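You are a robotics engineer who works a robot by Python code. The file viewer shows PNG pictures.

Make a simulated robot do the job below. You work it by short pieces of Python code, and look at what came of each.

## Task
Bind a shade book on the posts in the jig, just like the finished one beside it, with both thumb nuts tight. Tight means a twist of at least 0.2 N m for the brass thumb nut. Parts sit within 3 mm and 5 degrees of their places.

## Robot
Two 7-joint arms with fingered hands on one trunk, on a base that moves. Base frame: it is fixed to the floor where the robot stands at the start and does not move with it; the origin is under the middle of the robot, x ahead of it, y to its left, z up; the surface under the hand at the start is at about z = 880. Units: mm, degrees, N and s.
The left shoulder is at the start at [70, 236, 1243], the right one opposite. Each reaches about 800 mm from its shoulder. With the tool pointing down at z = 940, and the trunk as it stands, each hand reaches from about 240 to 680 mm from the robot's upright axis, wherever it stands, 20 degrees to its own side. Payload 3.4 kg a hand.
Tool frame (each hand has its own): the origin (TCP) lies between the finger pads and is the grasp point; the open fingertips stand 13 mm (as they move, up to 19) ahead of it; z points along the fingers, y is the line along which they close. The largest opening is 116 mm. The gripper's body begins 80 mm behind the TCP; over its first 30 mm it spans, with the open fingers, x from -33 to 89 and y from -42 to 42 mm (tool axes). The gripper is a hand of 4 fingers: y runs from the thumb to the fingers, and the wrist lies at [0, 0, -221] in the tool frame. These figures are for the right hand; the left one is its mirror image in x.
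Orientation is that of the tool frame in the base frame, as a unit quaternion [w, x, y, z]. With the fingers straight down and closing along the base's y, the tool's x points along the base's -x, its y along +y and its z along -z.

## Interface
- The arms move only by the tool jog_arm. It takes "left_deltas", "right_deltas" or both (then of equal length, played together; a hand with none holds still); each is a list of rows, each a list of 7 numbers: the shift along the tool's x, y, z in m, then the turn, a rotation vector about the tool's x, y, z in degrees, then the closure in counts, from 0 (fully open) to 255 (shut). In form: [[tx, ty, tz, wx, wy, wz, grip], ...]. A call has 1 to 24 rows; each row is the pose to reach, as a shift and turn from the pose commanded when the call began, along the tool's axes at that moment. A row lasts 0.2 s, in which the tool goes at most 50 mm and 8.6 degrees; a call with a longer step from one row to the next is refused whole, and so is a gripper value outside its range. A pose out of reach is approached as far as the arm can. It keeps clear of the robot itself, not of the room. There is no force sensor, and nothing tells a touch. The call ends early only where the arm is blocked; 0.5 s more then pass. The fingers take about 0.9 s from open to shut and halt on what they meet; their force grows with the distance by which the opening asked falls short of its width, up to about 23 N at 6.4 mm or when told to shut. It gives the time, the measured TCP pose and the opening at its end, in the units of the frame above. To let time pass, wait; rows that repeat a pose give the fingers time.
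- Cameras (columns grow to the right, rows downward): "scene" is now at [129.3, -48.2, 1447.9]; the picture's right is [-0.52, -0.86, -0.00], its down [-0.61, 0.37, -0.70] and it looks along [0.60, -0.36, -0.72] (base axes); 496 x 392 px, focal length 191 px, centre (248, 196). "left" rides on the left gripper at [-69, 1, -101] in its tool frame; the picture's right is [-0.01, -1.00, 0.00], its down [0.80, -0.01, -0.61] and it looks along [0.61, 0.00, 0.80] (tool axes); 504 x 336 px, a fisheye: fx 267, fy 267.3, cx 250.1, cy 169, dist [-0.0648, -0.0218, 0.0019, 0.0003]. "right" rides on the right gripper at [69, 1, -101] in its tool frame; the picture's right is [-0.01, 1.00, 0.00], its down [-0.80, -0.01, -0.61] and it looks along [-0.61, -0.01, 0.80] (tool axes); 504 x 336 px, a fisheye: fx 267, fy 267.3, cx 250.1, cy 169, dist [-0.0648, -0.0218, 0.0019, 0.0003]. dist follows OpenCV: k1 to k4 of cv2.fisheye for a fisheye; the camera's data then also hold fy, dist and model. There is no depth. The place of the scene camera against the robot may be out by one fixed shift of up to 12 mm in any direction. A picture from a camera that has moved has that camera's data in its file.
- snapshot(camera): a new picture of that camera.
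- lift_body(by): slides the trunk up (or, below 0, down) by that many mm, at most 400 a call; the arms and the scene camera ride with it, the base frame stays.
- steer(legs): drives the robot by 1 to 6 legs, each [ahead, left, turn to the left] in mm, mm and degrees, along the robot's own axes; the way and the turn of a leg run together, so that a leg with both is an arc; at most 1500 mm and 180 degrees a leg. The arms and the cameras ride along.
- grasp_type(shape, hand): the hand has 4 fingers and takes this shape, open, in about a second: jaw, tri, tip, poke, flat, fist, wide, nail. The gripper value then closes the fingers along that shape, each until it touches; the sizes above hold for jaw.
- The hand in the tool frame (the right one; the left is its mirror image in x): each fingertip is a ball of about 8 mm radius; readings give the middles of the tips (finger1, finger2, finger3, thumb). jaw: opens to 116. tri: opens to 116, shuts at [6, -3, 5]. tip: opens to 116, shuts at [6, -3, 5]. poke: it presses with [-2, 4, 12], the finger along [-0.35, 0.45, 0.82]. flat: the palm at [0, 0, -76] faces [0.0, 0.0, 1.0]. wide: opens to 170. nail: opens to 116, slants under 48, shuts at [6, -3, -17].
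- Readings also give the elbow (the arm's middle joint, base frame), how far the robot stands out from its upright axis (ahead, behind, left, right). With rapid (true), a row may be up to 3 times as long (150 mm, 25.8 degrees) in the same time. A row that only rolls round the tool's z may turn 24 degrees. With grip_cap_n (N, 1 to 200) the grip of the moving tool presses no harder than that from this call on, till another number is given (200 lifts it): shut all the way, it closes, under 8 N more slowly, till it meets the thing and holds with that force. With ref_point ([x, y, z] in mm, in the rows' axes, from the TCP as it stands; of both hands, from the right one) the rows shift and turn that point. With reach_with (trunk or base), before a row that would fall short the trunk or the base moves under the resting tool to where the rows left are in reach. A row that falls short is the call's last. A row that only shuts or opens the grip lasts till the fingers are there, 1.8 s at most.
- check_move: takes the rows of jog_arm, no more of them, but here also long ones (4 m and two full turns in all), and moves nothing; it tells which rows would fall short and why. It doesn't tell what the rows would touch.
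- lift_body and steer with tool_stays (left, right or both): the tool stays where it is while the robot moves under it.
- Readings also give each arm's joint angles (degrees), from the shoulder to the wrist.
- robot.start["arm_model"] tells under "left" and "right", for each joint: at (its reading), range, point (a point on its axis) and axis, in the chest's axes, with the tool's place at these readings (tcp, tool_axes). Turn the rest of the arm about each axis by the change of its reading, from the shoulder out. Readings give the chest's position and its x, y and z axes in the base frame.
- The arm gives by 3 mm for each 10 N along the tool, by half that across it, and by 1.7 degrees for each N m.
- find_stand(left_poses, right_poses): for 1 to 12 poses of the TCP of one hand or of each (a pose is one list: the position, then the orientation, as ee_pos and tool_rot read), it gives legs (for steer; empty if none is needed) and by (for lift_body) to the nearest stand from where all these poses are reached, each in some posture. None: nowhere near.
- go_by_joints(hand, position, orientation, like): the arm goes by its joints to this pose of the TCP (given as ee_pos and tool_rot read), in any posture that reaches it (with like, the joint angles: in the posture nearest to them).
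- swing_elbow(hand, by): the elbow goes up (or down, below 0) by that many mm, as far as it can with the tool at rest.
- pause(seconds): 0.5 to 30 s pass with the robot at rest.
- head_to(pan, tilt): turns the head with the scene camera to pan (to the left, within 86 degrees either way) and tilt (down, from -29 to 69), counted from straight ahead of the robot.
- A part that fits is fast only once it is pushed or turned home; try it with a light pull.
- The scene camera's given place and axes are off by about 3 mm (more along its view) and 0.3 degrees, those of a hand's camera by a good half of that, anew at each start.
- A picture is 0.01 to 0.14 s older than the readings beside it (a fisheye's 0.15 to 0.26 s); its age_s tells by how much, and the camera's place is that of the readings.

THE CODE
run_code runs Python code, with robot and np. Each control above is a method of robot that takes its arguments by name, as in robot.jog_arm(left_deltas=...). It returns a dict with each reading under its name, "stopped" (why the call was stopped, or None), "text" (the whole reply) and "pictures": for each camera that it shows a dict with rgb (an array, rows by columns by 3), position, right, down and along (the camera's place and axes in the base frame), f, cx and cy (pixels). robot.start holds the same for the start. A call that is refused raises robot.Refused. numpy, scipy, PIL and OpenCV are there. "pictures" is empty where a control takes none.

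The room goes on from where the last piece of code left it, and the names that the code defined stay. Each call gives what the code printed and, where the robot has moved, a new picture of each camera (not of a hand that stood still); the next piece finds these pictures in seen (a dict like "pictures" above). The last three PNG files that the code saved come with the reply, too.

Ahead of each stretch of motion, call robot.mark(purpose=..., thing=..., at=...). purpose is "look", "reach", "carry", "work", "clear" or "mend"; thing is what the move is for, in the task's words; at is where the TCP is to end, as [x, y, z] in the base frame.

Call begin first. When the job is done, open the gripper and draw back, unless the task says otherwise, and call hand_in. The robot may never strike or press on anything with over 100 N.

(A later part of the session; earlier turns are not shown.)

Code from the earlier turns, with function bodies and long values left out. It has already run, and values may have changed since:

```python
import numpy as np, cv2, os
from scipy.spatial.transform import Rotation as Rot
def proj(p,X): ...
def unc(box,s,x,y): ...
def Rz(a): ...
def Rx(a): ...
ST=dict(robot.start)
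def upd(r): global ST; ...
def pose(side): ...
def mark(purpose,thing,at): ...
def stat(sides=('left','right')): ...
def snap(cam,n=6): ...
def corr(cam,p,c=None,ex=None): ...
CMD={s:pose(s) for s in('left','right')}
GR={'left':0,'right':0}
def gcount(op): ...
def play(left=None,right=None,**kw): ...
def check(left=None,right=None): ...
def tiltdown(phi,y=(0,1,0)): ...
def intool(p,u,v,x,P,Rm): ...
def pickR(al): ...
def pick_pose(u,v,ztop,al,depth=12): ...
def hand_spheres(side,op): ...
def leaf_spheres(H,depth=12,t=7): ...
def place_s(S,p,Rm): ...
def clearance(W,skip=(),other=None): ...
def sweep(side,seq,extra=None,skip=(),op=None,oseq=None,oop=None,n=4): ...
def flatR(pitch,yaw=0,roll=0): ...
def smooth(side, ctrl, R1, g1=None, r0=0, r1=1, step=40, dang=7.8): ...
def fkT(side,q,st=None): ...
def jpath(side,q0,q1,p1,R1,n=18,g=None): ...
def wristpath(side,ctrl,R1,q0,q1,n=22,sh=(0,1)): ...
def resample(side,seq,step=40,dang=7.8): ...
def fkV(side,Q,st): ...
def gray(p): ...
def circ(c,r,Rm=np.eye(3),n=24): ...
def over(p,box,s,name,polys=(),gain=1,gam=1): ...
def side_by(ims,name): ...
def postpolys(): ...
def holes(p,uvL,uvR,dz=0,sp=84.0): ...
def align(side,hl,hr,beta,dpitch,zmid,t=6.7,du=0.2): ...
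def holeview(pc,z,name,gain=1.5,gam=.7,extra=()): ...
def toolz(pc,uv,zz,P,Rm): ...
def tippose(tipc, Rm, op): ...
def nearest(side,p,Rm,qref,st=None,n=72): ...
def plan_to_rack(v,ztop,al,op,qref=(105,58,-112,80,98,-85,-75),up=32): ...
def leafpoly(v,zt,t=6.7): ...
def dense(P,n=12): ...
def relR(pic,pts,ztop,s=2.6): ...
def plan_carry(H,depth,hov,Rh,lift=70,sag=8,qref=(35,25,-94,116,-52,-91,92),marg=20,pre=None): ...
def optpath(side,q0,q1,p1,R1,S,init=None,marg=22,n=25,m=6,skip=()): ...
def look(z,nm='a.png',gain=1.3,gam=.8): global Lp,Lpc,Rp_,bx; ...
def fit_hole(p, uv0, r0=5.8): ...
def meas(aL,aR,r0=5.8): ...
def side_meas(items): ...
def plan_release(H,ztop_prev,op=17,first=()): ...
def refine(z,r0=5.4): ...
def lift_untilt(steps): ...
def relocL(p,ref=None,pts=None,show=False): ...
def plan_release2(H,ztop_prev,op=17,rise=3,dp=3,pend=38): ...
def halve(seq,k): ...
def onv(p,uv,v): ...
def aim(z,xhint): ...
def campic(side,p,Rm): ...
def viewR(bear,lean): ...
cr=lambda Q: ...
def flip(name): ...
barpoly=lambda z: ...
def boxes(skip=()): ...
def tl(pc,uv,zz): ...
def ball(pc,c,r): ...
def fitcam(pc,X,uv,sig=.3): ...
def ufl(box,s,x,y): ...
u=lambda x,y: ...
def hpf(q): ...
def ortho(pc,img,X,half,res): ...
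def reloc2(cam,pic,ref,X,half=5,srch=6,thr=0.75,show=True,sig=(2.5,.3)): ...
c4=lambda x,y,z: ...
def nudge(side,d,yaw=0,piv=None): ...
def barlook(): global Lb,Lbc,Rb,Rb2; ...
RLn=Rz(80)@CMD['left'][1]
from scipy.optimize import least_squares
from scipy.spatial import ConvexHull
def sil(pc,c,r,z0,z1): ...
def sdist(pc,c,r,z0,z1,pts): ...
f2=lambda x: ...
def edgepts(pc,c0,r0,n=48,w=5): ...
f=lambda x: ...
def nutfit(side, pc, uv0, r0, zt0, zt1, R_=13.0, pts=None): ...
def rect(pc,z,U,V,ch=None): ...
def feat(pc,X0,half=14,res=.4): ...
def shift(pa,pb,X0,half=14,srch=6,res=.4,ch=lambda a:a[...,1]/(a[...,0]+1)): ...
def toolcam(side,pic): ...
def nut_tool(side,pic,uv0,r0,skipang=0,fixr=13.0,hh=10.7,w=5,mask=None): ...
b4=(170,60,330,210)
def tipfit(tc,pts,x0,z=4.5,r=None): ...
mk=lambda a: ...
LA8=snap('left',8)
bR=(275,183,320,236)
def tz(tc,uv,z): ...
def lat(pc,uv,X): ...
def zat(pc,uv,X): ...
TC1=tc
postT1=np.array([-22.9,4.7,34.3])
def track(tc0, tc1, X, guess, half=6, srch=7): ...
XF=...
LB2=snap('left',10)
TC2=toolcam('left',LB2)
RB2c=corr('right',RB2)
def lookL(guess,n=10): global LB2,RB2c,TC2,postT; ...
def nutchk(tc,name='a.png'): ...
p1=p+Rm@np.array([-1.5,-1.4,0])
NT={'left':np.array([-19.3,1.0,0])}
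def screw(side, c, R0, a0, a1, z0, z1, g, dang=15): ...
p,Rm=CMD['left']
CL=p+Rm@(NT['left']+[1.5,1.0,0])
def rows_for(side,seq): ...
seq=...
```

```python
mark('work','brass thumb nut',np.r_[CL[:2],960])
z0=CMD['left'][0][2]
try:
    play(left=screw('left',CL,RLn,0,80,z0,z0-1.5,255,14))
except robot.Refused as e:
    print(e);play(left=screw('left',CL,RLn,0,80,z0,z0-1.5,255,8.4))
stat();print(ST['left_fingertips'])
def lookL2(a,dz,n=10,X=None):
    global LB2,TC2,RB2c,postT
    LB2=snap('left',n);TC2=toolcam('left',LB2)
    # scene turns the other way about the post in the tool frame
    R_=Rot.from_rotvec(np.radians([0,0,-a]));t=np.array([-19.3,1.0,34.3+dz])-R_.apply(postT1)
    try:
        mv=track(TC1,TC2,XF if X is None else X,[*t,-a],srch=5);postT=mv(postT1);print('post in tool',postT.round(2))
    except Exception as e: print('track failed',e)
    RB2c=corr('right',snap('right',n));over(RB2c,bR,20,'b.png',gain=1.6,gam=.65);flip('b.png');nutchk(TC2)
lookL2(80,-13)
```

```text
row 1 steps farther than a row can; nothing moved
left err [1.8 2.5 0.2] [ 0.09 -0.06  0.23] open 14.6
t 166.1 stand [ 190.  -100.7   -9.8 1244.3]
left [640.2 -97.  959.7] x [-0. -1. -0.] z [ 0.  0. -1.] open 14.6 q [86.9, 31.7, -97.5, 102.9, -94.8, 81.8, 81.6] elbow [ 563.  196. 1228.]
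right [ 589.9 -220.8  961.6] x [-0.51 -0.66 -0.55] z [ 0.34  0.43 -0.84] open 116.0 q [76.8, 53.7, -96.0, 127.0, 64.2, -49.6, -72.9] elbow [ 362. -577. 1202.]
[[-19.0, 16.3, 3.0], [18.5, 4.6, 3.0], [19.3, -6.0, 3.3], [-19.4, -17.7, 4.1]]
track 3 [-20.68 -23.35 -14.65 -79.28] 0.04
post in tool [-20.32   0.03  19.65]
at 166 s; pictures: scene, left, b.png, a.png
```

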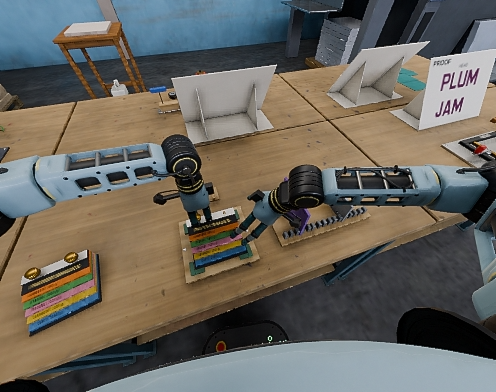

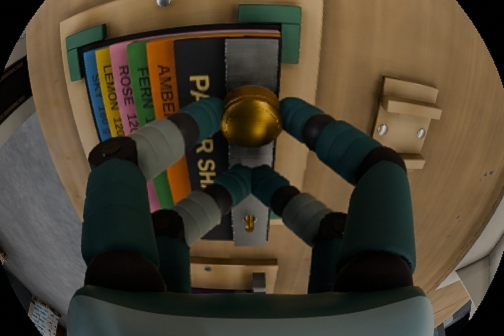

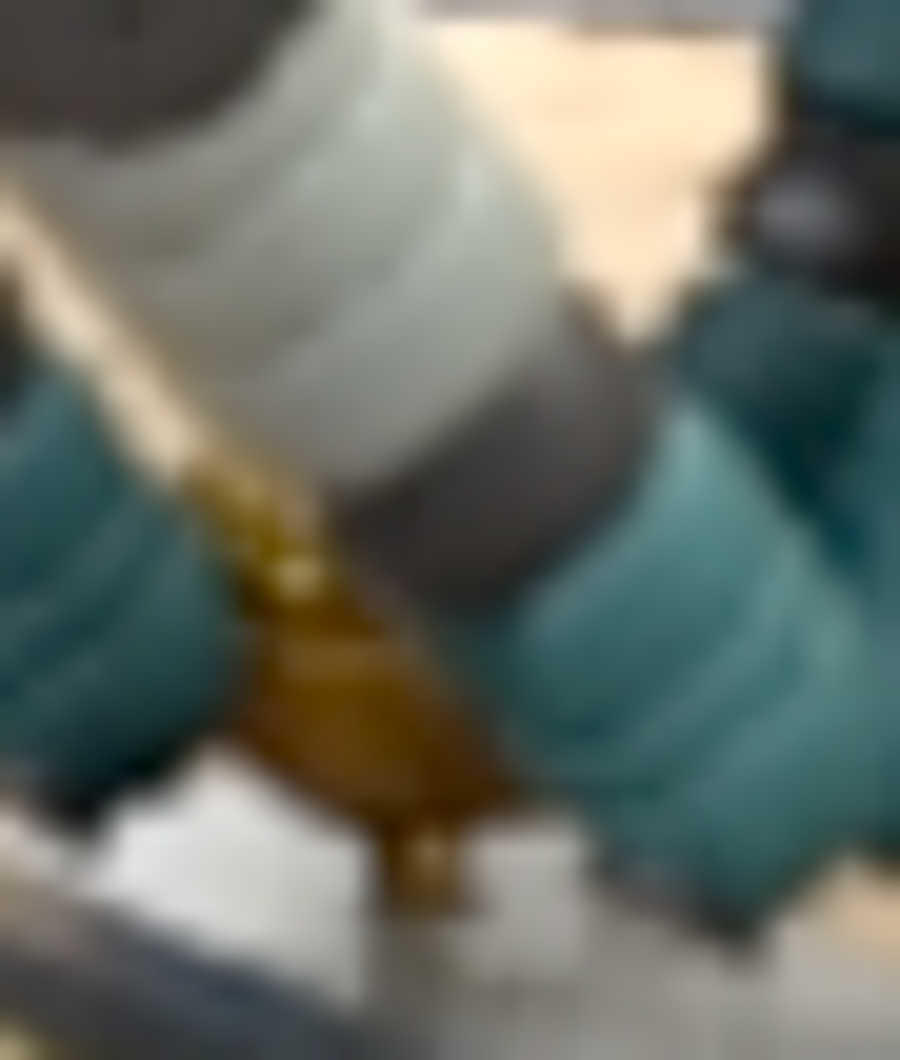

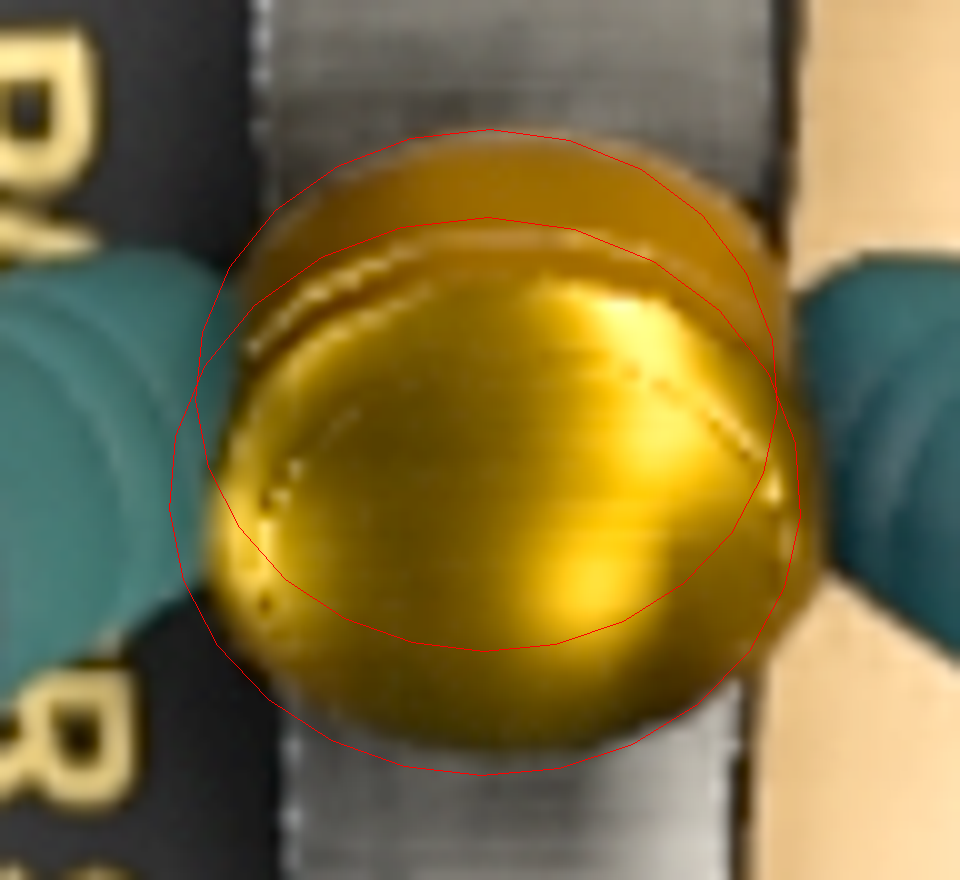

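```python
def nutR(tx,ty): return Rot.from_rotvec(np.radians([tx,ty,0])).as_matrix()
def nutcirc(x,z,r,n=72):
    # x: centre of head (3), tilt about tool x and y; z measured along the nut's axis from the head's centre, down positive
    a=np.linspace(0,2*np.pi,n+1);return np.c_[r*np.cos(a),r*np.sin(a),np.full(n+1,z)]@nutR(x[3],x[4]).T+x[:3]
def hulld(pc,P,pts):
    h=ConvexHull(proj(pc,P));E=h.equations;return (np.array(pts)@E[:,:2].T+E[:,2]).max(1)
def ringd(pc,P,pts):
    uv=proj(pc,P);return np.array([np.linalg.norm(uv-p,axis=1).min() for p in pts])
# calibrate the groove and the top ring on the level nut (LA8)
tc8=toolcam('left',LA8);x8=np.array([-19.35,.95,2.02,0,0])
gro=[unc(b4,6,*p) for p in((380,207),(425,192),(460,190),(510,194),(560,208))];top=[unc(b4,6,*p) for p in((322,335),(360,283),(410,259),(470,254),(530,263),(580,292),(612,330),(621,360),(619,436),(315,425))]
og=least_squares(lambda y:ringd(tc8,nutcirc(x8,y[0],13,720),gro),[-1.]);ot=least_squares(lambda y:ringd(tc8,nutcirc(x8,y[0],y[1],720),top),[-6,11]);print(og.x,og.fun.round(1),ot.x,ot.fun.round(1))
ZG=og.x[0];ZT,RT=ot.x
bn=(200,72,296,160)
def tiltfit(tc,silp,grop,topp,x0,box=bn,s=10,name='a.png'):
    S_=[unc(box,s,*p) for p in silp];G=[unc(box,s,*p) for p in grop];Tp=[unc(box,s,*p) for p in topp]
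    def f(x): return np.r_[hulld(tc,np.vstack([nutcirc(x,-5.35,13),nutcirc(x,5.35,13),nutcirc(x,ZT,RT)]),S_),ringd(tc,nutcirc(x,ZG,13,720),G),ringd(tc,nutcirc(x,ZT,RT,720),Tp),(x[2]-x0[2])*.3]
    o=least_squares(f,x0,loss='soft_l1',f_scale=.4);x=o.x
    base=x[:3]+nutR(x[3],x[4])@[0,0,9.35];print('nut',x.round(2),'base',base.round(2),'rms',np.std(o.fun).round(2))
    over(tc,box,s,name,[(nutcirc(x,z,r),'red') for z,r in((-5.35,13),(5.35,13),(ZT,RT))]+[(nutcirc(x,ZG,13),'cyan')],gain=1.7,gam=.7);return x,base
xn,base=tiltfit(TC2,[(530,130),(640,145),(730,195),(400,150),(290,222),(207,540),(240,640),(320,712),(420,752),(520,760),(640,738),(740,680),(805,600),(826,520)],[(252,350),(318,292),(385,255),(470,236),(570,240),(660,272)],[(265,603),(268,540),(280,495),(296,466),(350,412),(625,365),(710,418),(750,450),(775,490),(786,550)],[-19,-.3,2,0,-15])
over(RB2c,(255,183,335,246),14,'b.png',gain=1.6,gam=.65);flip('b.png')
# post from the bar's edges and the right post
XF2=[tz(TC1,uv,34.3+4) for uv in((130,68),(145,63),(160,58),(185,52),(200,47),(215,43),(230,39),(245,37),(255,37))]
over(TC2,(215,25,310,255),4,'c.png',[(circ([*postT[:2],z],3),'red') for z in(postT[2],postT[2]-11)],gain=1.5,gam=.8)
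```

```text
[-2.77] [0.3 0.2 0.3 0.3 0.1] [-8.01 10.61] [0.4 0.9 0.3 0.5 0.3 0.2 0.1 0.6 0.2 0.3]
nut [-19.48  -0.27   1.84  -3.04 -10.83] base [-21.23   0.22  11.01] rms 0.42
at 166 s; pictures: a.png, b.png, c.png
```

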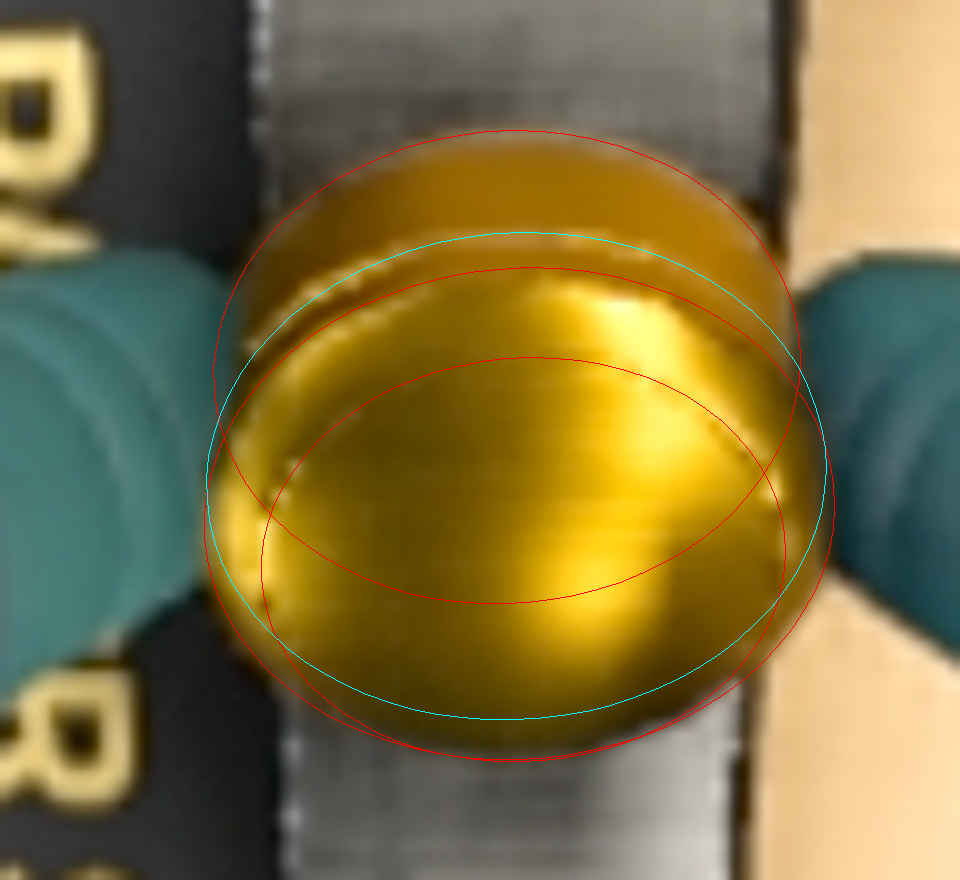

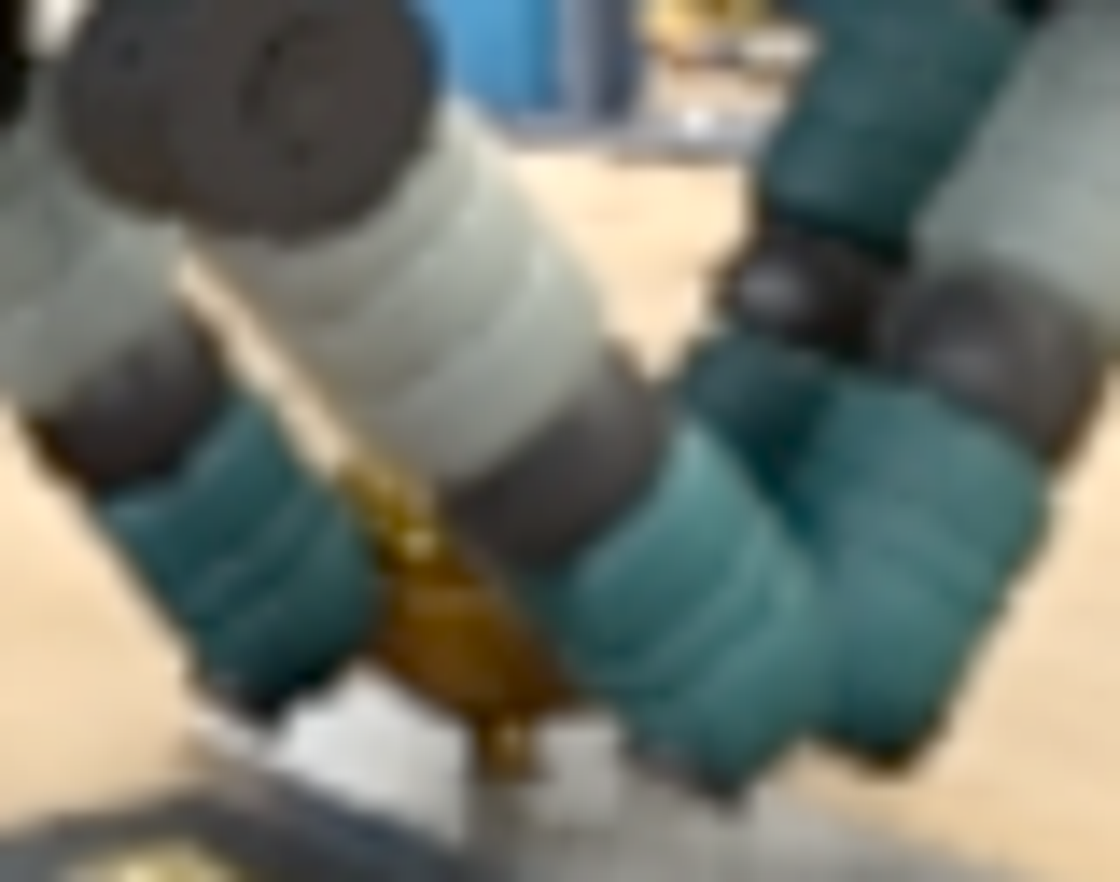

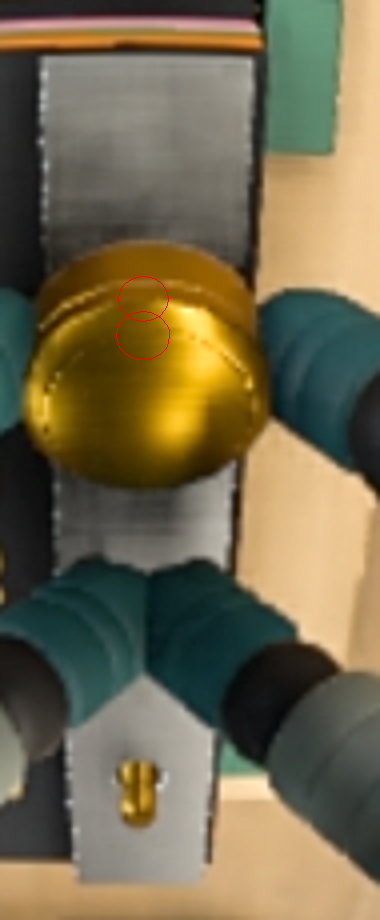

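```python
CL=CL+[0.5,1.4,0];NT['left']=np.array([-19.4,0.4,0])
z0=CMD['left'][0][2]
play(left=screw('left',CL,RLn,80,170,z0,z0-1.2,255,8.4))
stat();print(ST['left_fingertips'])
lookL2(170,-15)
```

```text
left err [ 3.1  1.6 -2.8] [-0.07 -0.25 -0.  ] open 14.9
t 168.7 stand [ 190.1 -100.8   -9.8 1243.8]
left [621.7 -77.5 955.5] x [-1.    0.01 -0.  ] z [ 0. -0. -1.] open 14.9 q [88.8, 36.5, -100.2, 110.2, -95.1, 79.9, -6.2] elbow [ 557.  218. 1237.]
right [ 590.8 -221.7  961. ] x [-0.52 -0.66 -0.55] z [ 0.33  0.43 -0.84] open 116.0 q [76.9, 53.8, -95.9, 127.3, 64.2, -49.7, -72.8] elbow [ 361. -576. 1198.]
[[-19.0, 16.8, 4.3], [18.5, 4.6, 3.0], [19.3, -6.0, 3.3], [-18.0, -17.8, 4.2]]
track 1 [ -41.15    0.71  -16.04 -170.29] 0.0
post in tool [-17.79  -0.06  18.26]
at 169 s; pictures: scene, left, b.png, a.png
```

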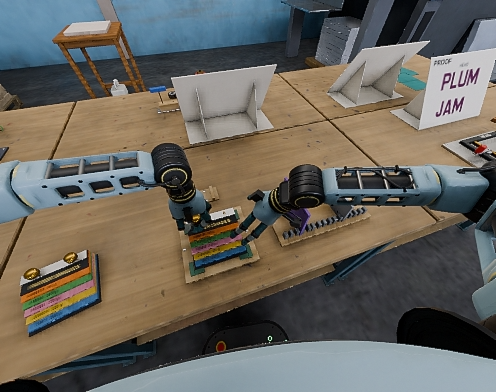

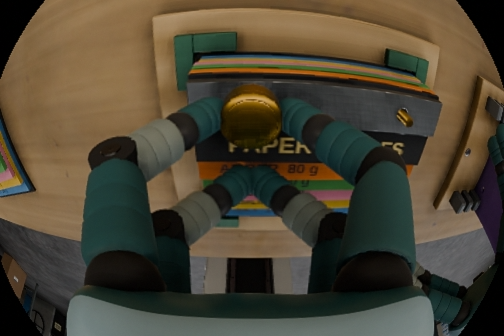

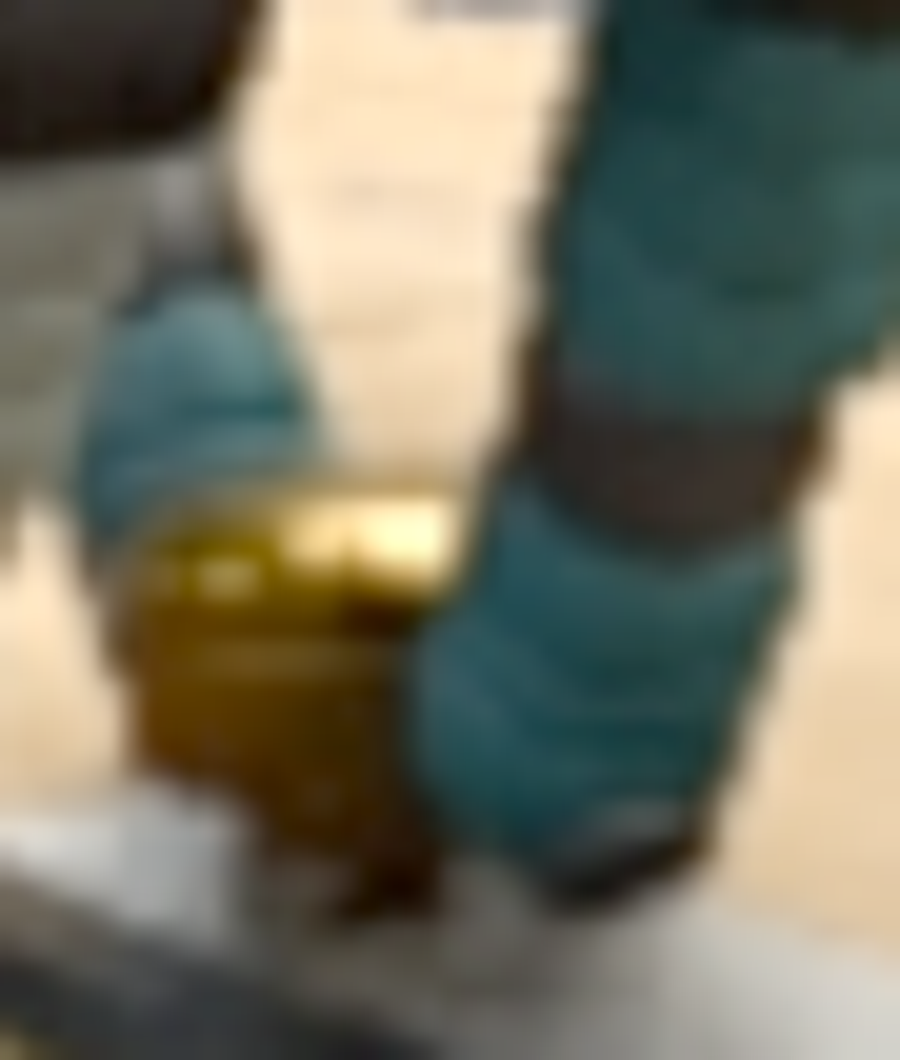

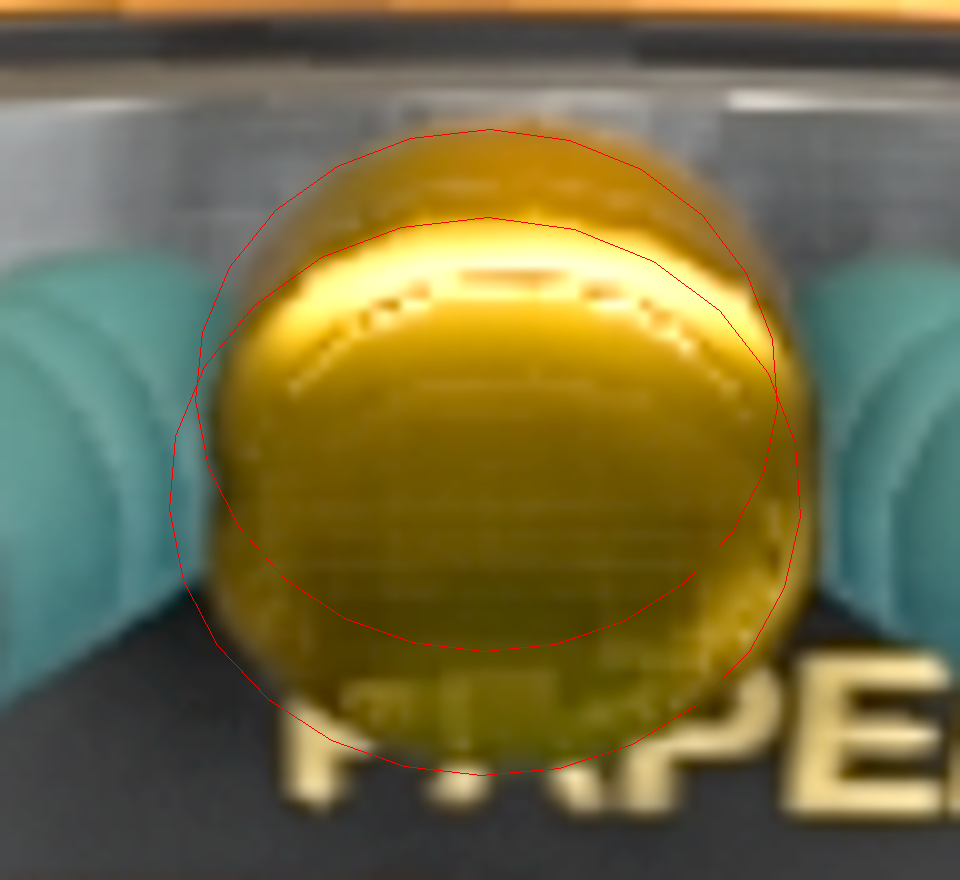

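```python
z0=CMD['left'][0][2]
play(left=screw('left',CL,RLn,170,305,z0,z0-1.5,255,8.45))
stat();print(ST['left_fingertips'],ST["left joints allow a turn about the tool's z of"])
lookL2(305,-17)
```

```text
left err [ 0.9 -0.1 -1.4] [0.   0.   0.21] open 14.8
t 172.5 stand [ 190.  -100.7   -9.8 1245.2]
left [652.5 -64.9 955.4] x [0.71 0.71 0.  ] z [ 0.  0. -1.] open 14.8 q [90.3, 36.9, -102.3, 104.2, -92.9, 78.2, -147.8] elbow [ 556.  221. 1239.]
right [ 590.3 -221.6  961.3] x [-0.52 -0.66 -0.55] z [ 0.33  0.43 -0.84] open 116.0 q [76.6, 53.7, -96.1, 126.9, 63.9, -49.4, -72.9] elbow [ 361. -576. 1200.]
[[-19.2, 18.4, 4.0], [18.5, 4.6, 3.0], [19.3, -6.0, 3.3], [-18.3, -16.9, 3.8]] [20.0, -320.0]
track 5 [  -2.14   16.82  -17.33 -304.91] 0.02
post in tool [-19.1    0.73  16.97]
at 172 s; pictures: scene, left, b.png, a.png
```

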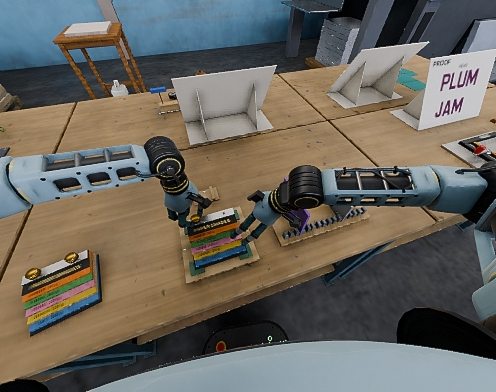

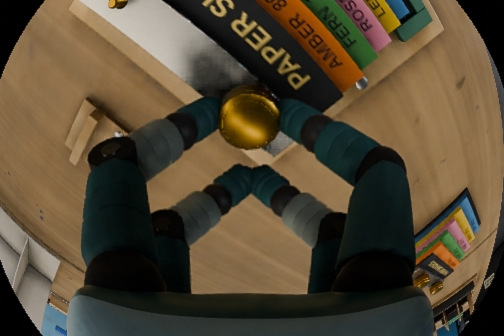

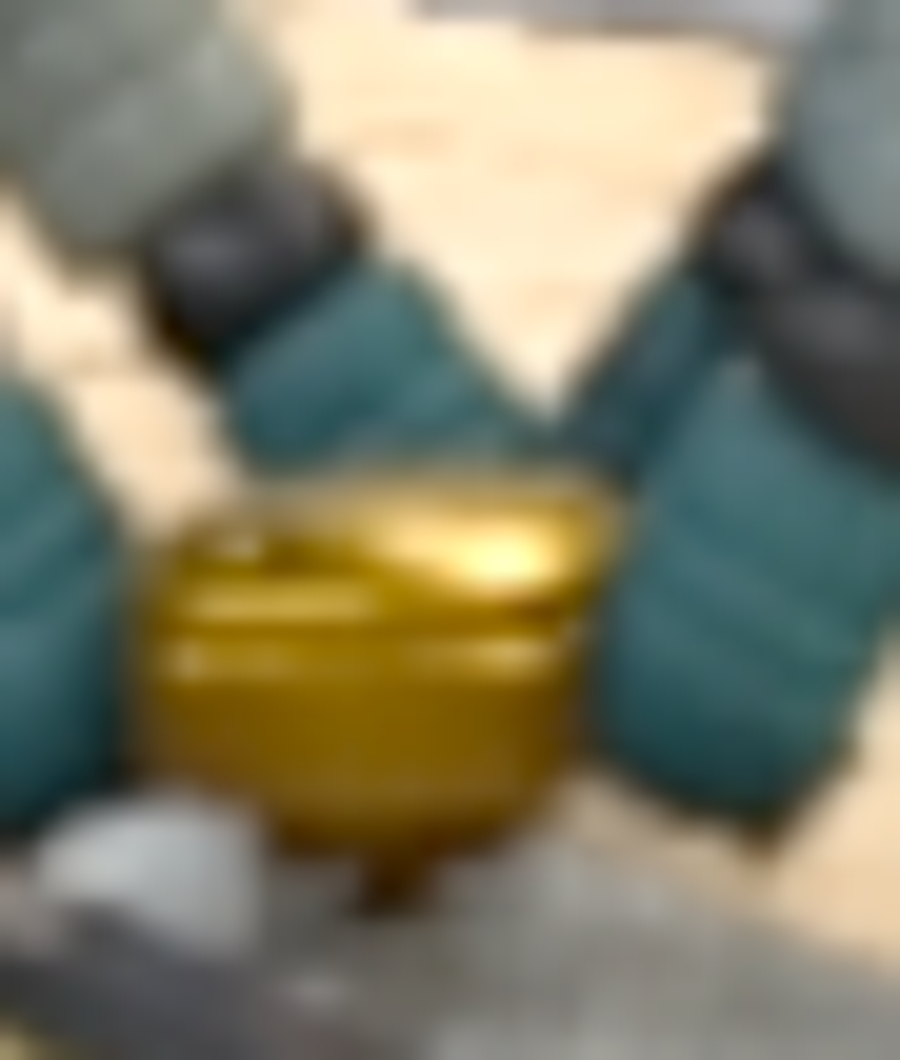

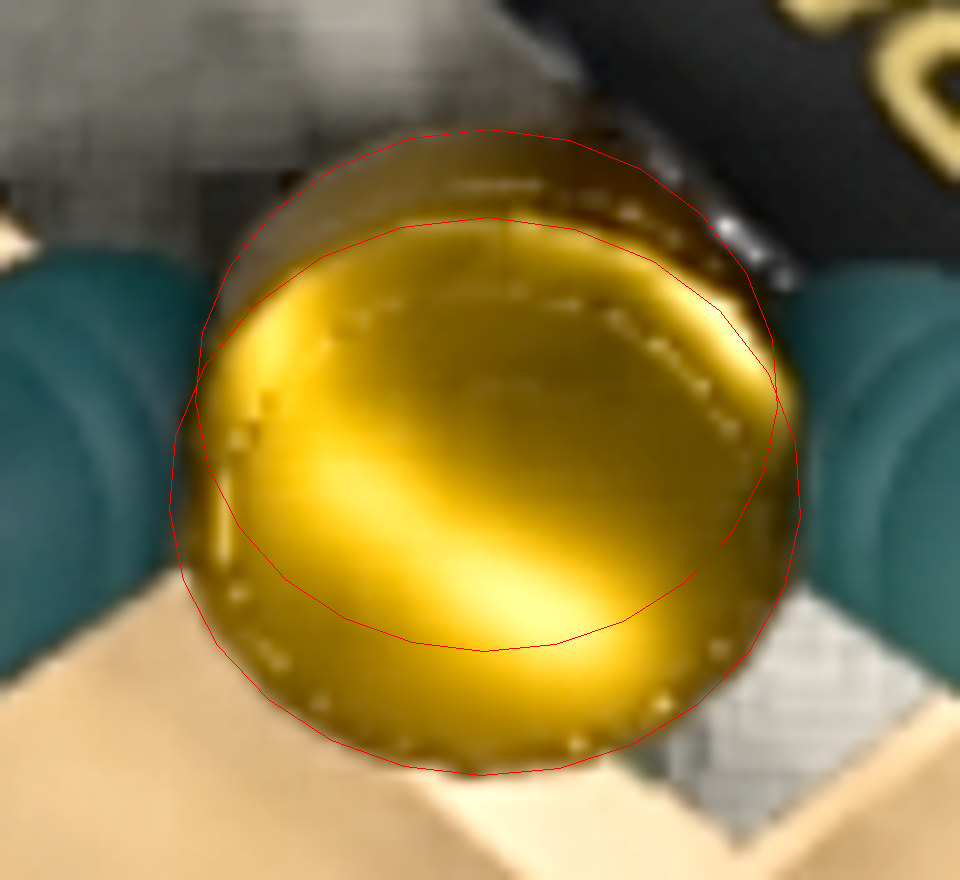

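```python
def rollrows(side,a0,a1,g,dang):
    n=int(np.ceil(abs(a1-a0)/dang-1e-6));return [[0,0,0,0,0,float((a1-a0)*t),float(g)] for t in np.arange(1,n+1)/n]
def roll(side,da,g,dang,pre=(),post=(),**kw):
    # turn clockwise by da about the nut's axis, by ref_point
    p,Rm=CMD[side];c=p+Rm@NT[side]
    rows=[[0,0,0,0,0,0,float(x)] for x in pre]+rollrows(side,0,da,g,dang)+[[0,0,0,0,0,float(da),float(x)] for x in post]
    r=upd(robot.jog_arm(**{side+'_deltas':rows},ref_point=[float(x) for x in NT[side]],**kw))
    R1=Rm@Rot.from_rotvec(np.radians([0,0,da])).as_matrix();CMD[side]=(c-R1@NT[side],R1);GR[side]=rows[-1][6]
    P,Rr=pose(side);print(side,'err',(P-CMD[side][0]).round(1),np.degrees(Rot.from_matrix(Rr@R1.T).as_rotvec()).round(2),'open',ST[side+'_opening'],'t',ST['t'])
    if r.get('stopped'): print(r['text'][:600])
    return r
GO=gcount(38)
roll('left',-313,GO,22.5,pre=[GO])
stat();print(ST['left_fingertips'])
lookL2(-8,-17)
```

```text
Traceback (most recent call last):
  File "code133", line 13, in <module>
    roll('left',-313,GO,22.5,pre=[GO])
    ~~~~^^^^^^^^^^^^^^^^^^^^^^^^^^^^^^
  File "code133", line 7, in roll
    r=upd(robot.jog_arm(**{side+'_deltas':rows},ref_point=[float(x) for x in NT[side]],**kw))
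          ~~~~~~~~~~~~~^^^^^^^^^^^^^^^^^^^^^^^^^^^^^^^^^^^^^^^^^^^^^^^^^^^^^^^^^^^^^^^^^^^^^
Refused: row 2 steps farther than a row can; nothing moved
at 172 s; pictures: scene
```

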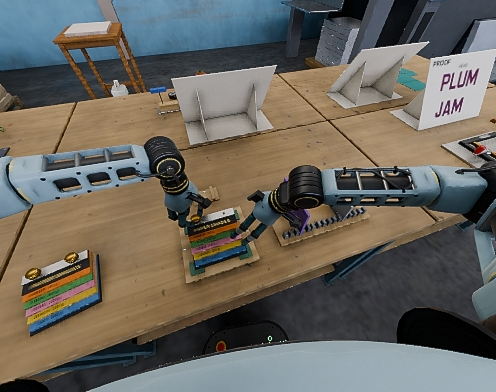

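```python
GO=gcount(40)
p,Rm=CMD['left']
play(left=[(p,Rm,GO)])
roll('left',-313,GO,20,rapid=True)
stat();print(ST['left_fingertips'])
lookL2(-8,-17)
```

```text
left err [-0.1  1.5 -0.7] [ 0.06 -0.1   0.21] open 41.6
left err [ 0.7  2.  -1.6] [0.   0.   0.24] open 41.6 t 177.4
t 177.4 stand [ 190.  -100.7   -9.8 1242.8]
left [658.1 -77.2 955.2] x [ 1.   -0.04  0.  ] z [ 0.  0. -1.] open 41.6 q [85.5, 35.0, -96.0, 101.4, -95.4, 82.2, 164.8] elbow [ 558.  212. 1221.]
right [ 589.  -222.6  961.1] x [-0.51 -0.66 -0.55] z [ 0.34  0.43 -0.84] open 116.0 q [77.0, 53.8, -95.8, 127.2, 64.4, -49.8, -72.9] elbow [ 362. -579. 1199.]
[[-18.8, 27.6, 4.0], [19.3, 27.7, 4.0], [19.3, -26.8, 4.3], [-17.8, -28.3, 3.8]]
track 10 [  3.57   0.32 -17.9    6.6 ] 0.02
post in tool [-19.72   2.36  16.4 ]
at 177 s; pictures: scene, left, b.png, a.png
```

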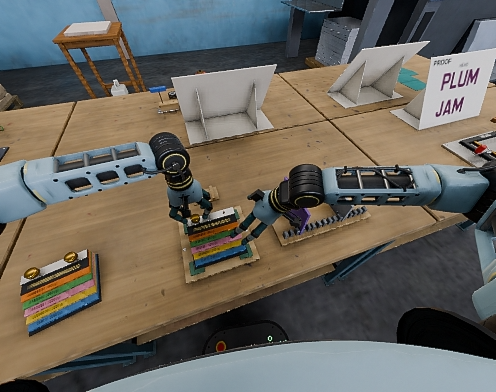

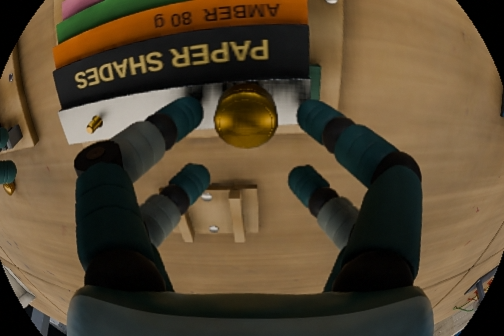

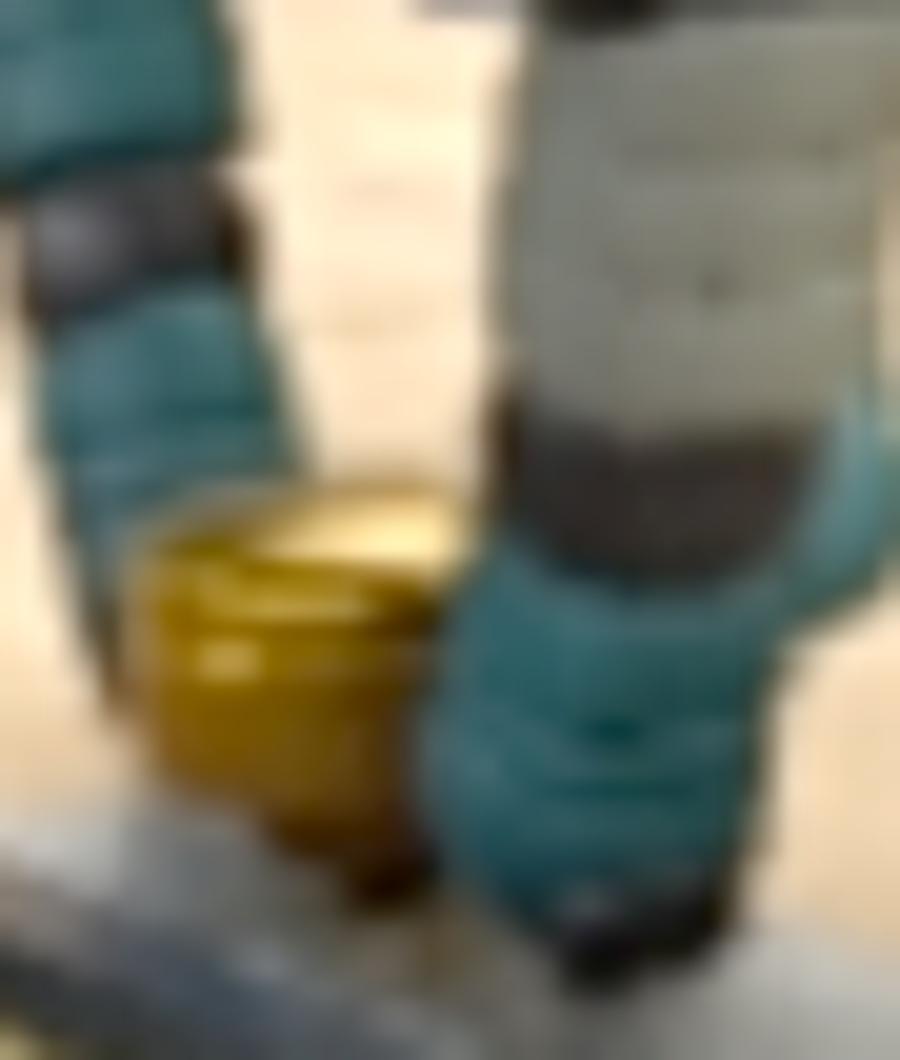

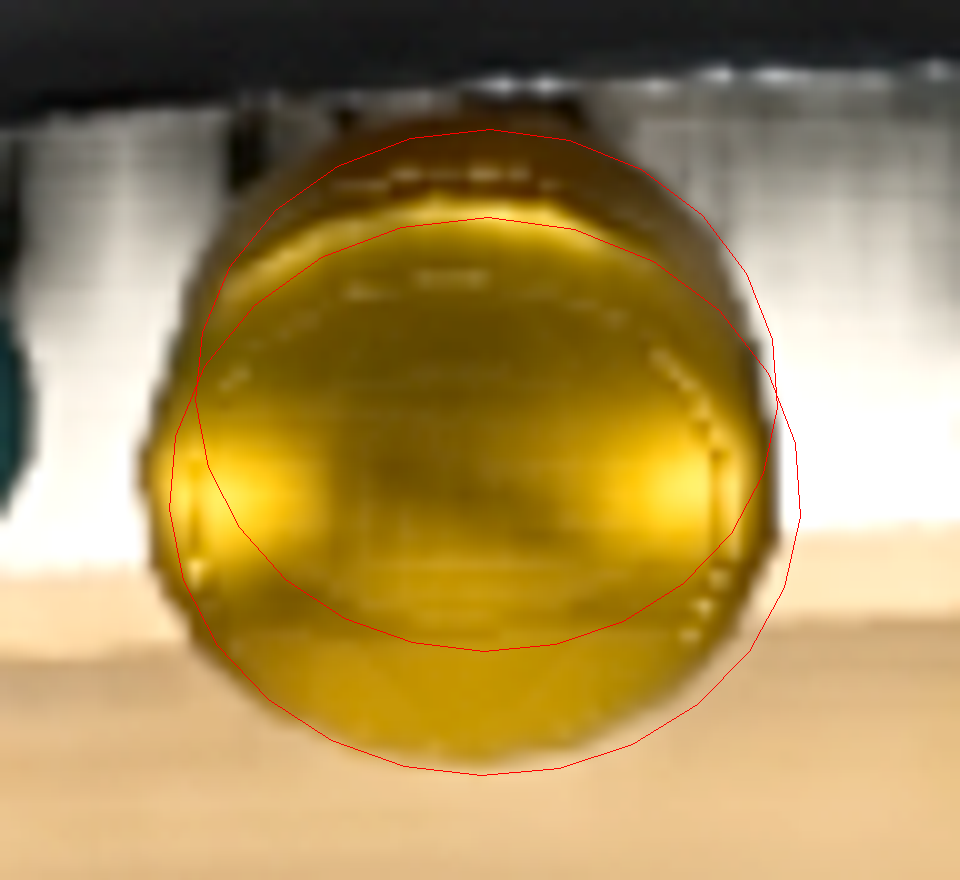

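```python
p,Rm=CMD['left'];p1=p+[-0.3,-1.2,0]
play(left=[(p1,Rm,255)]*7)
print(ST['left_fingertips'])
roll('left',320,255,16,post=[255],rapid=True)
stat();print(ST['left_fingertips'])
lookL2(312,-17.5)
```

```text
left err [-0.1  3.2 -2.1] [-0.02  0.11  0.13] open 21.2
[[-18.9, 21.7, 5.7], [19.0, 16.0, 5.2], [19.0, -7.8, 4.4], [-18.7, -21.1, 3.9]]
left err [ 1.9  1.2 -1.3] [ 0.06 -0.1  -0.  ] open 14.4 t 183.9
t 183.9 stand [ 190.  -100.7   -9.8 1243.6]
left [654.7 -66.6 955.5] x [0.79 0.61 0.  ] z [ 0.  0. -1.] open 14.4 q [91.6, 36.5, -103.4, 104.1, -92.2, 77.5, -154.8] elbow [ 558.  219. 1244.]
right [ 589.1 -222.9  960.7] x [-0.52 -0.66 -0.55] z [ 0.33  0.43 -0.84] open 116.0 q [76.9, 53.8, -95.9, 127.3, 64.2, -49.7, -72.8] elbow [ 362. -579. 1199.]
[[-18.4, 18.3, 4.1], [19.3, 6.8, 4.4], [19.0, -4.1, 3.6], [-18.2, -17.3, 3.5]]
track 6 [  -1.8    14.89  -17.88 -310.77] 0.15
post in tool [-20.31   0.61  16.42]
at 184 s; pictures: scene, left, b.png, a.png
```

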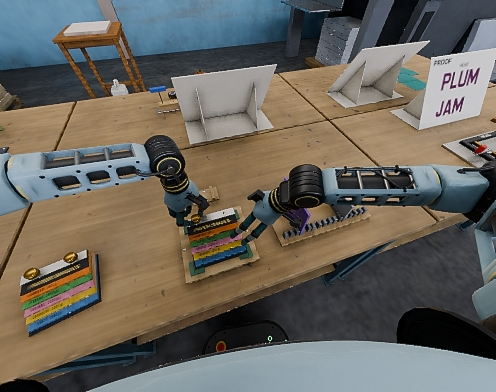

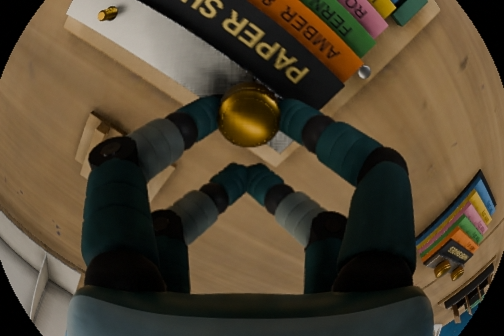

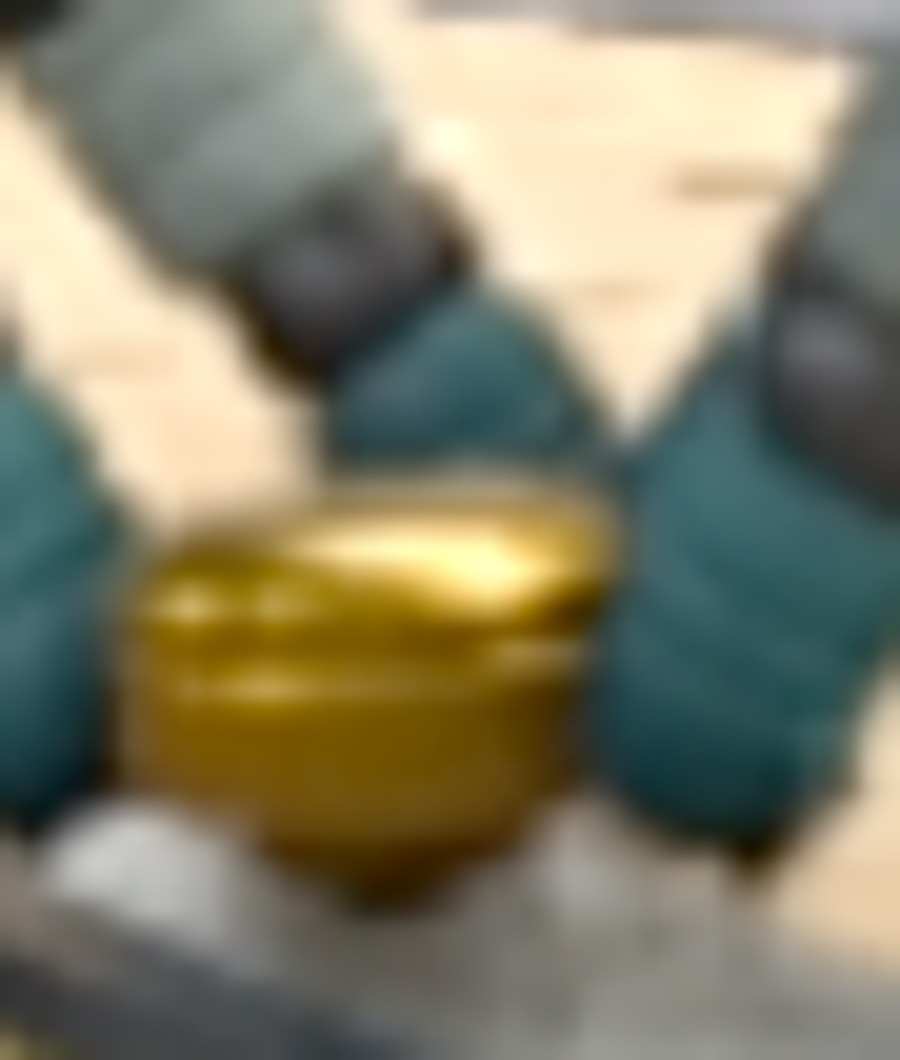

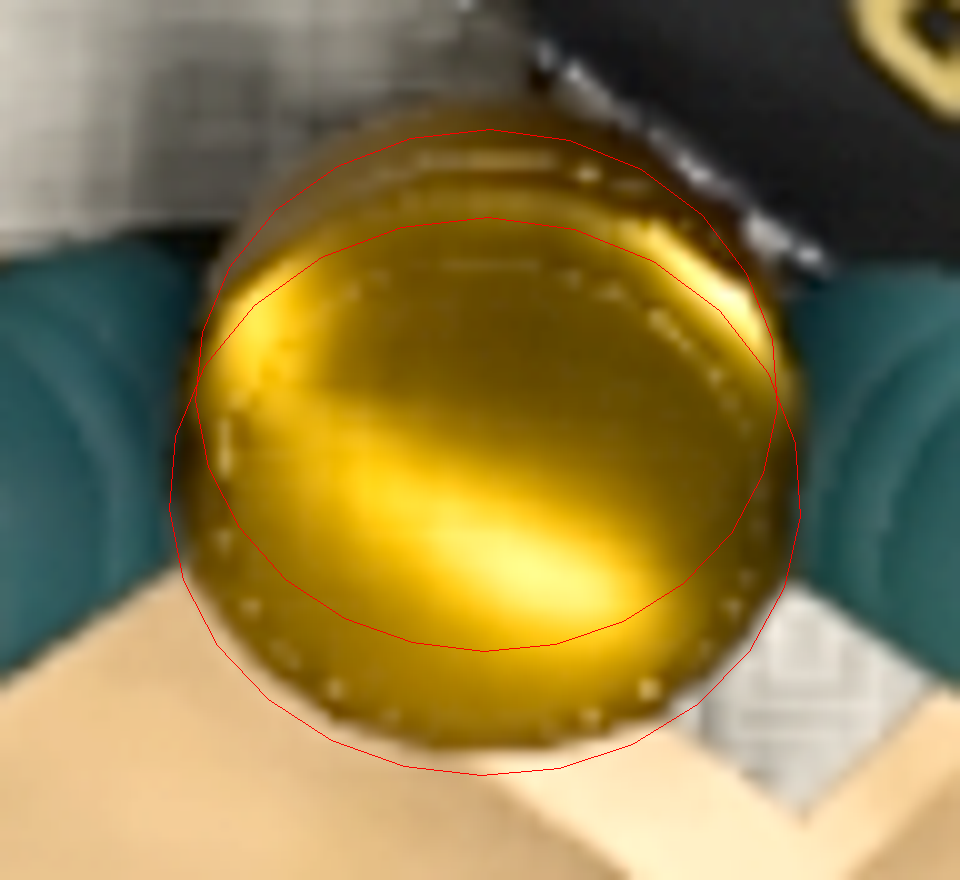

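```python
def cycle(side,back=320,fwd=320,dz=0,go=36,nclose=8,dang=16):
    p,Rm=CMD[side];g=gcount(go)
    play(**{side:[(p,Rm,g)]})
    roll(side,-back,g,20,rapid=True)
    p,Rm=CMD[side]
    play(**{side:[(p+[0,0,dz],Rm,255)]*nclose});print(ST[side+'_fingertips'])
    roll(side,fwd,255,dang,post=[255],rapid=True);print(ST[side+'_fingertips'])
RBprev=RB2c
cycle('left')
stat();lookL2(312,-17.5)
```

```text
left err [ 0.5  2.7 -0.3] [ 0.06 -0.1   0.22] open 36.1
left err [ 2.8  2.1 -0.9] [-0.11 -0.02  0.35] open 35.6 t 188.9
left err [ 3.9  1.3 -1.4] [-0.21 -0.15  0.13] open 16.7
[[-18.8, 18.4, 3.7], [19.5, 6.6, 3.5], [19.0, -2.8, 2.6], [-18.4, -17.8, 3.9]]
left err [ 4.1  4.  -1.8] [ 0.03 -0.51 -0.12] open 15.7 t 196.1
[[-18.8, 18.4, 3.7], [19.5, 6.6, 3.5], [19.0, -2.8, 2.6], [-19.3, -16.5, 2.6]]
t 196.1 stand [ 190.2 -100.8   -9.8 1243.9]
left [657.  -63.8 955. ] x [0.79 0.61 0.01] z [ 0.01  0.   -1.  ] open 15.7 q [90.9, 37.1, -102.4, 104.4, -93.0, 78.1, -154.9] elbow [ 552.  219. 1240.]
right [ 590.3 -222.   959.1] x [-0.52 -0.66 -0.55] z [ 0.34  0.43 -0.84] open 116.0 q [76.9, 53.8, -95.9, 127.4, 64.1, -49.8, -72.7] elbow [ 361. -577. 1201.]
track 5 [  -5.83   15.24  -18.8  -311.17] 0.01
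post in tool [-24.44   1.09  15.5 ]
at 196 s; pictures: scene, left, b.png, a.png
```

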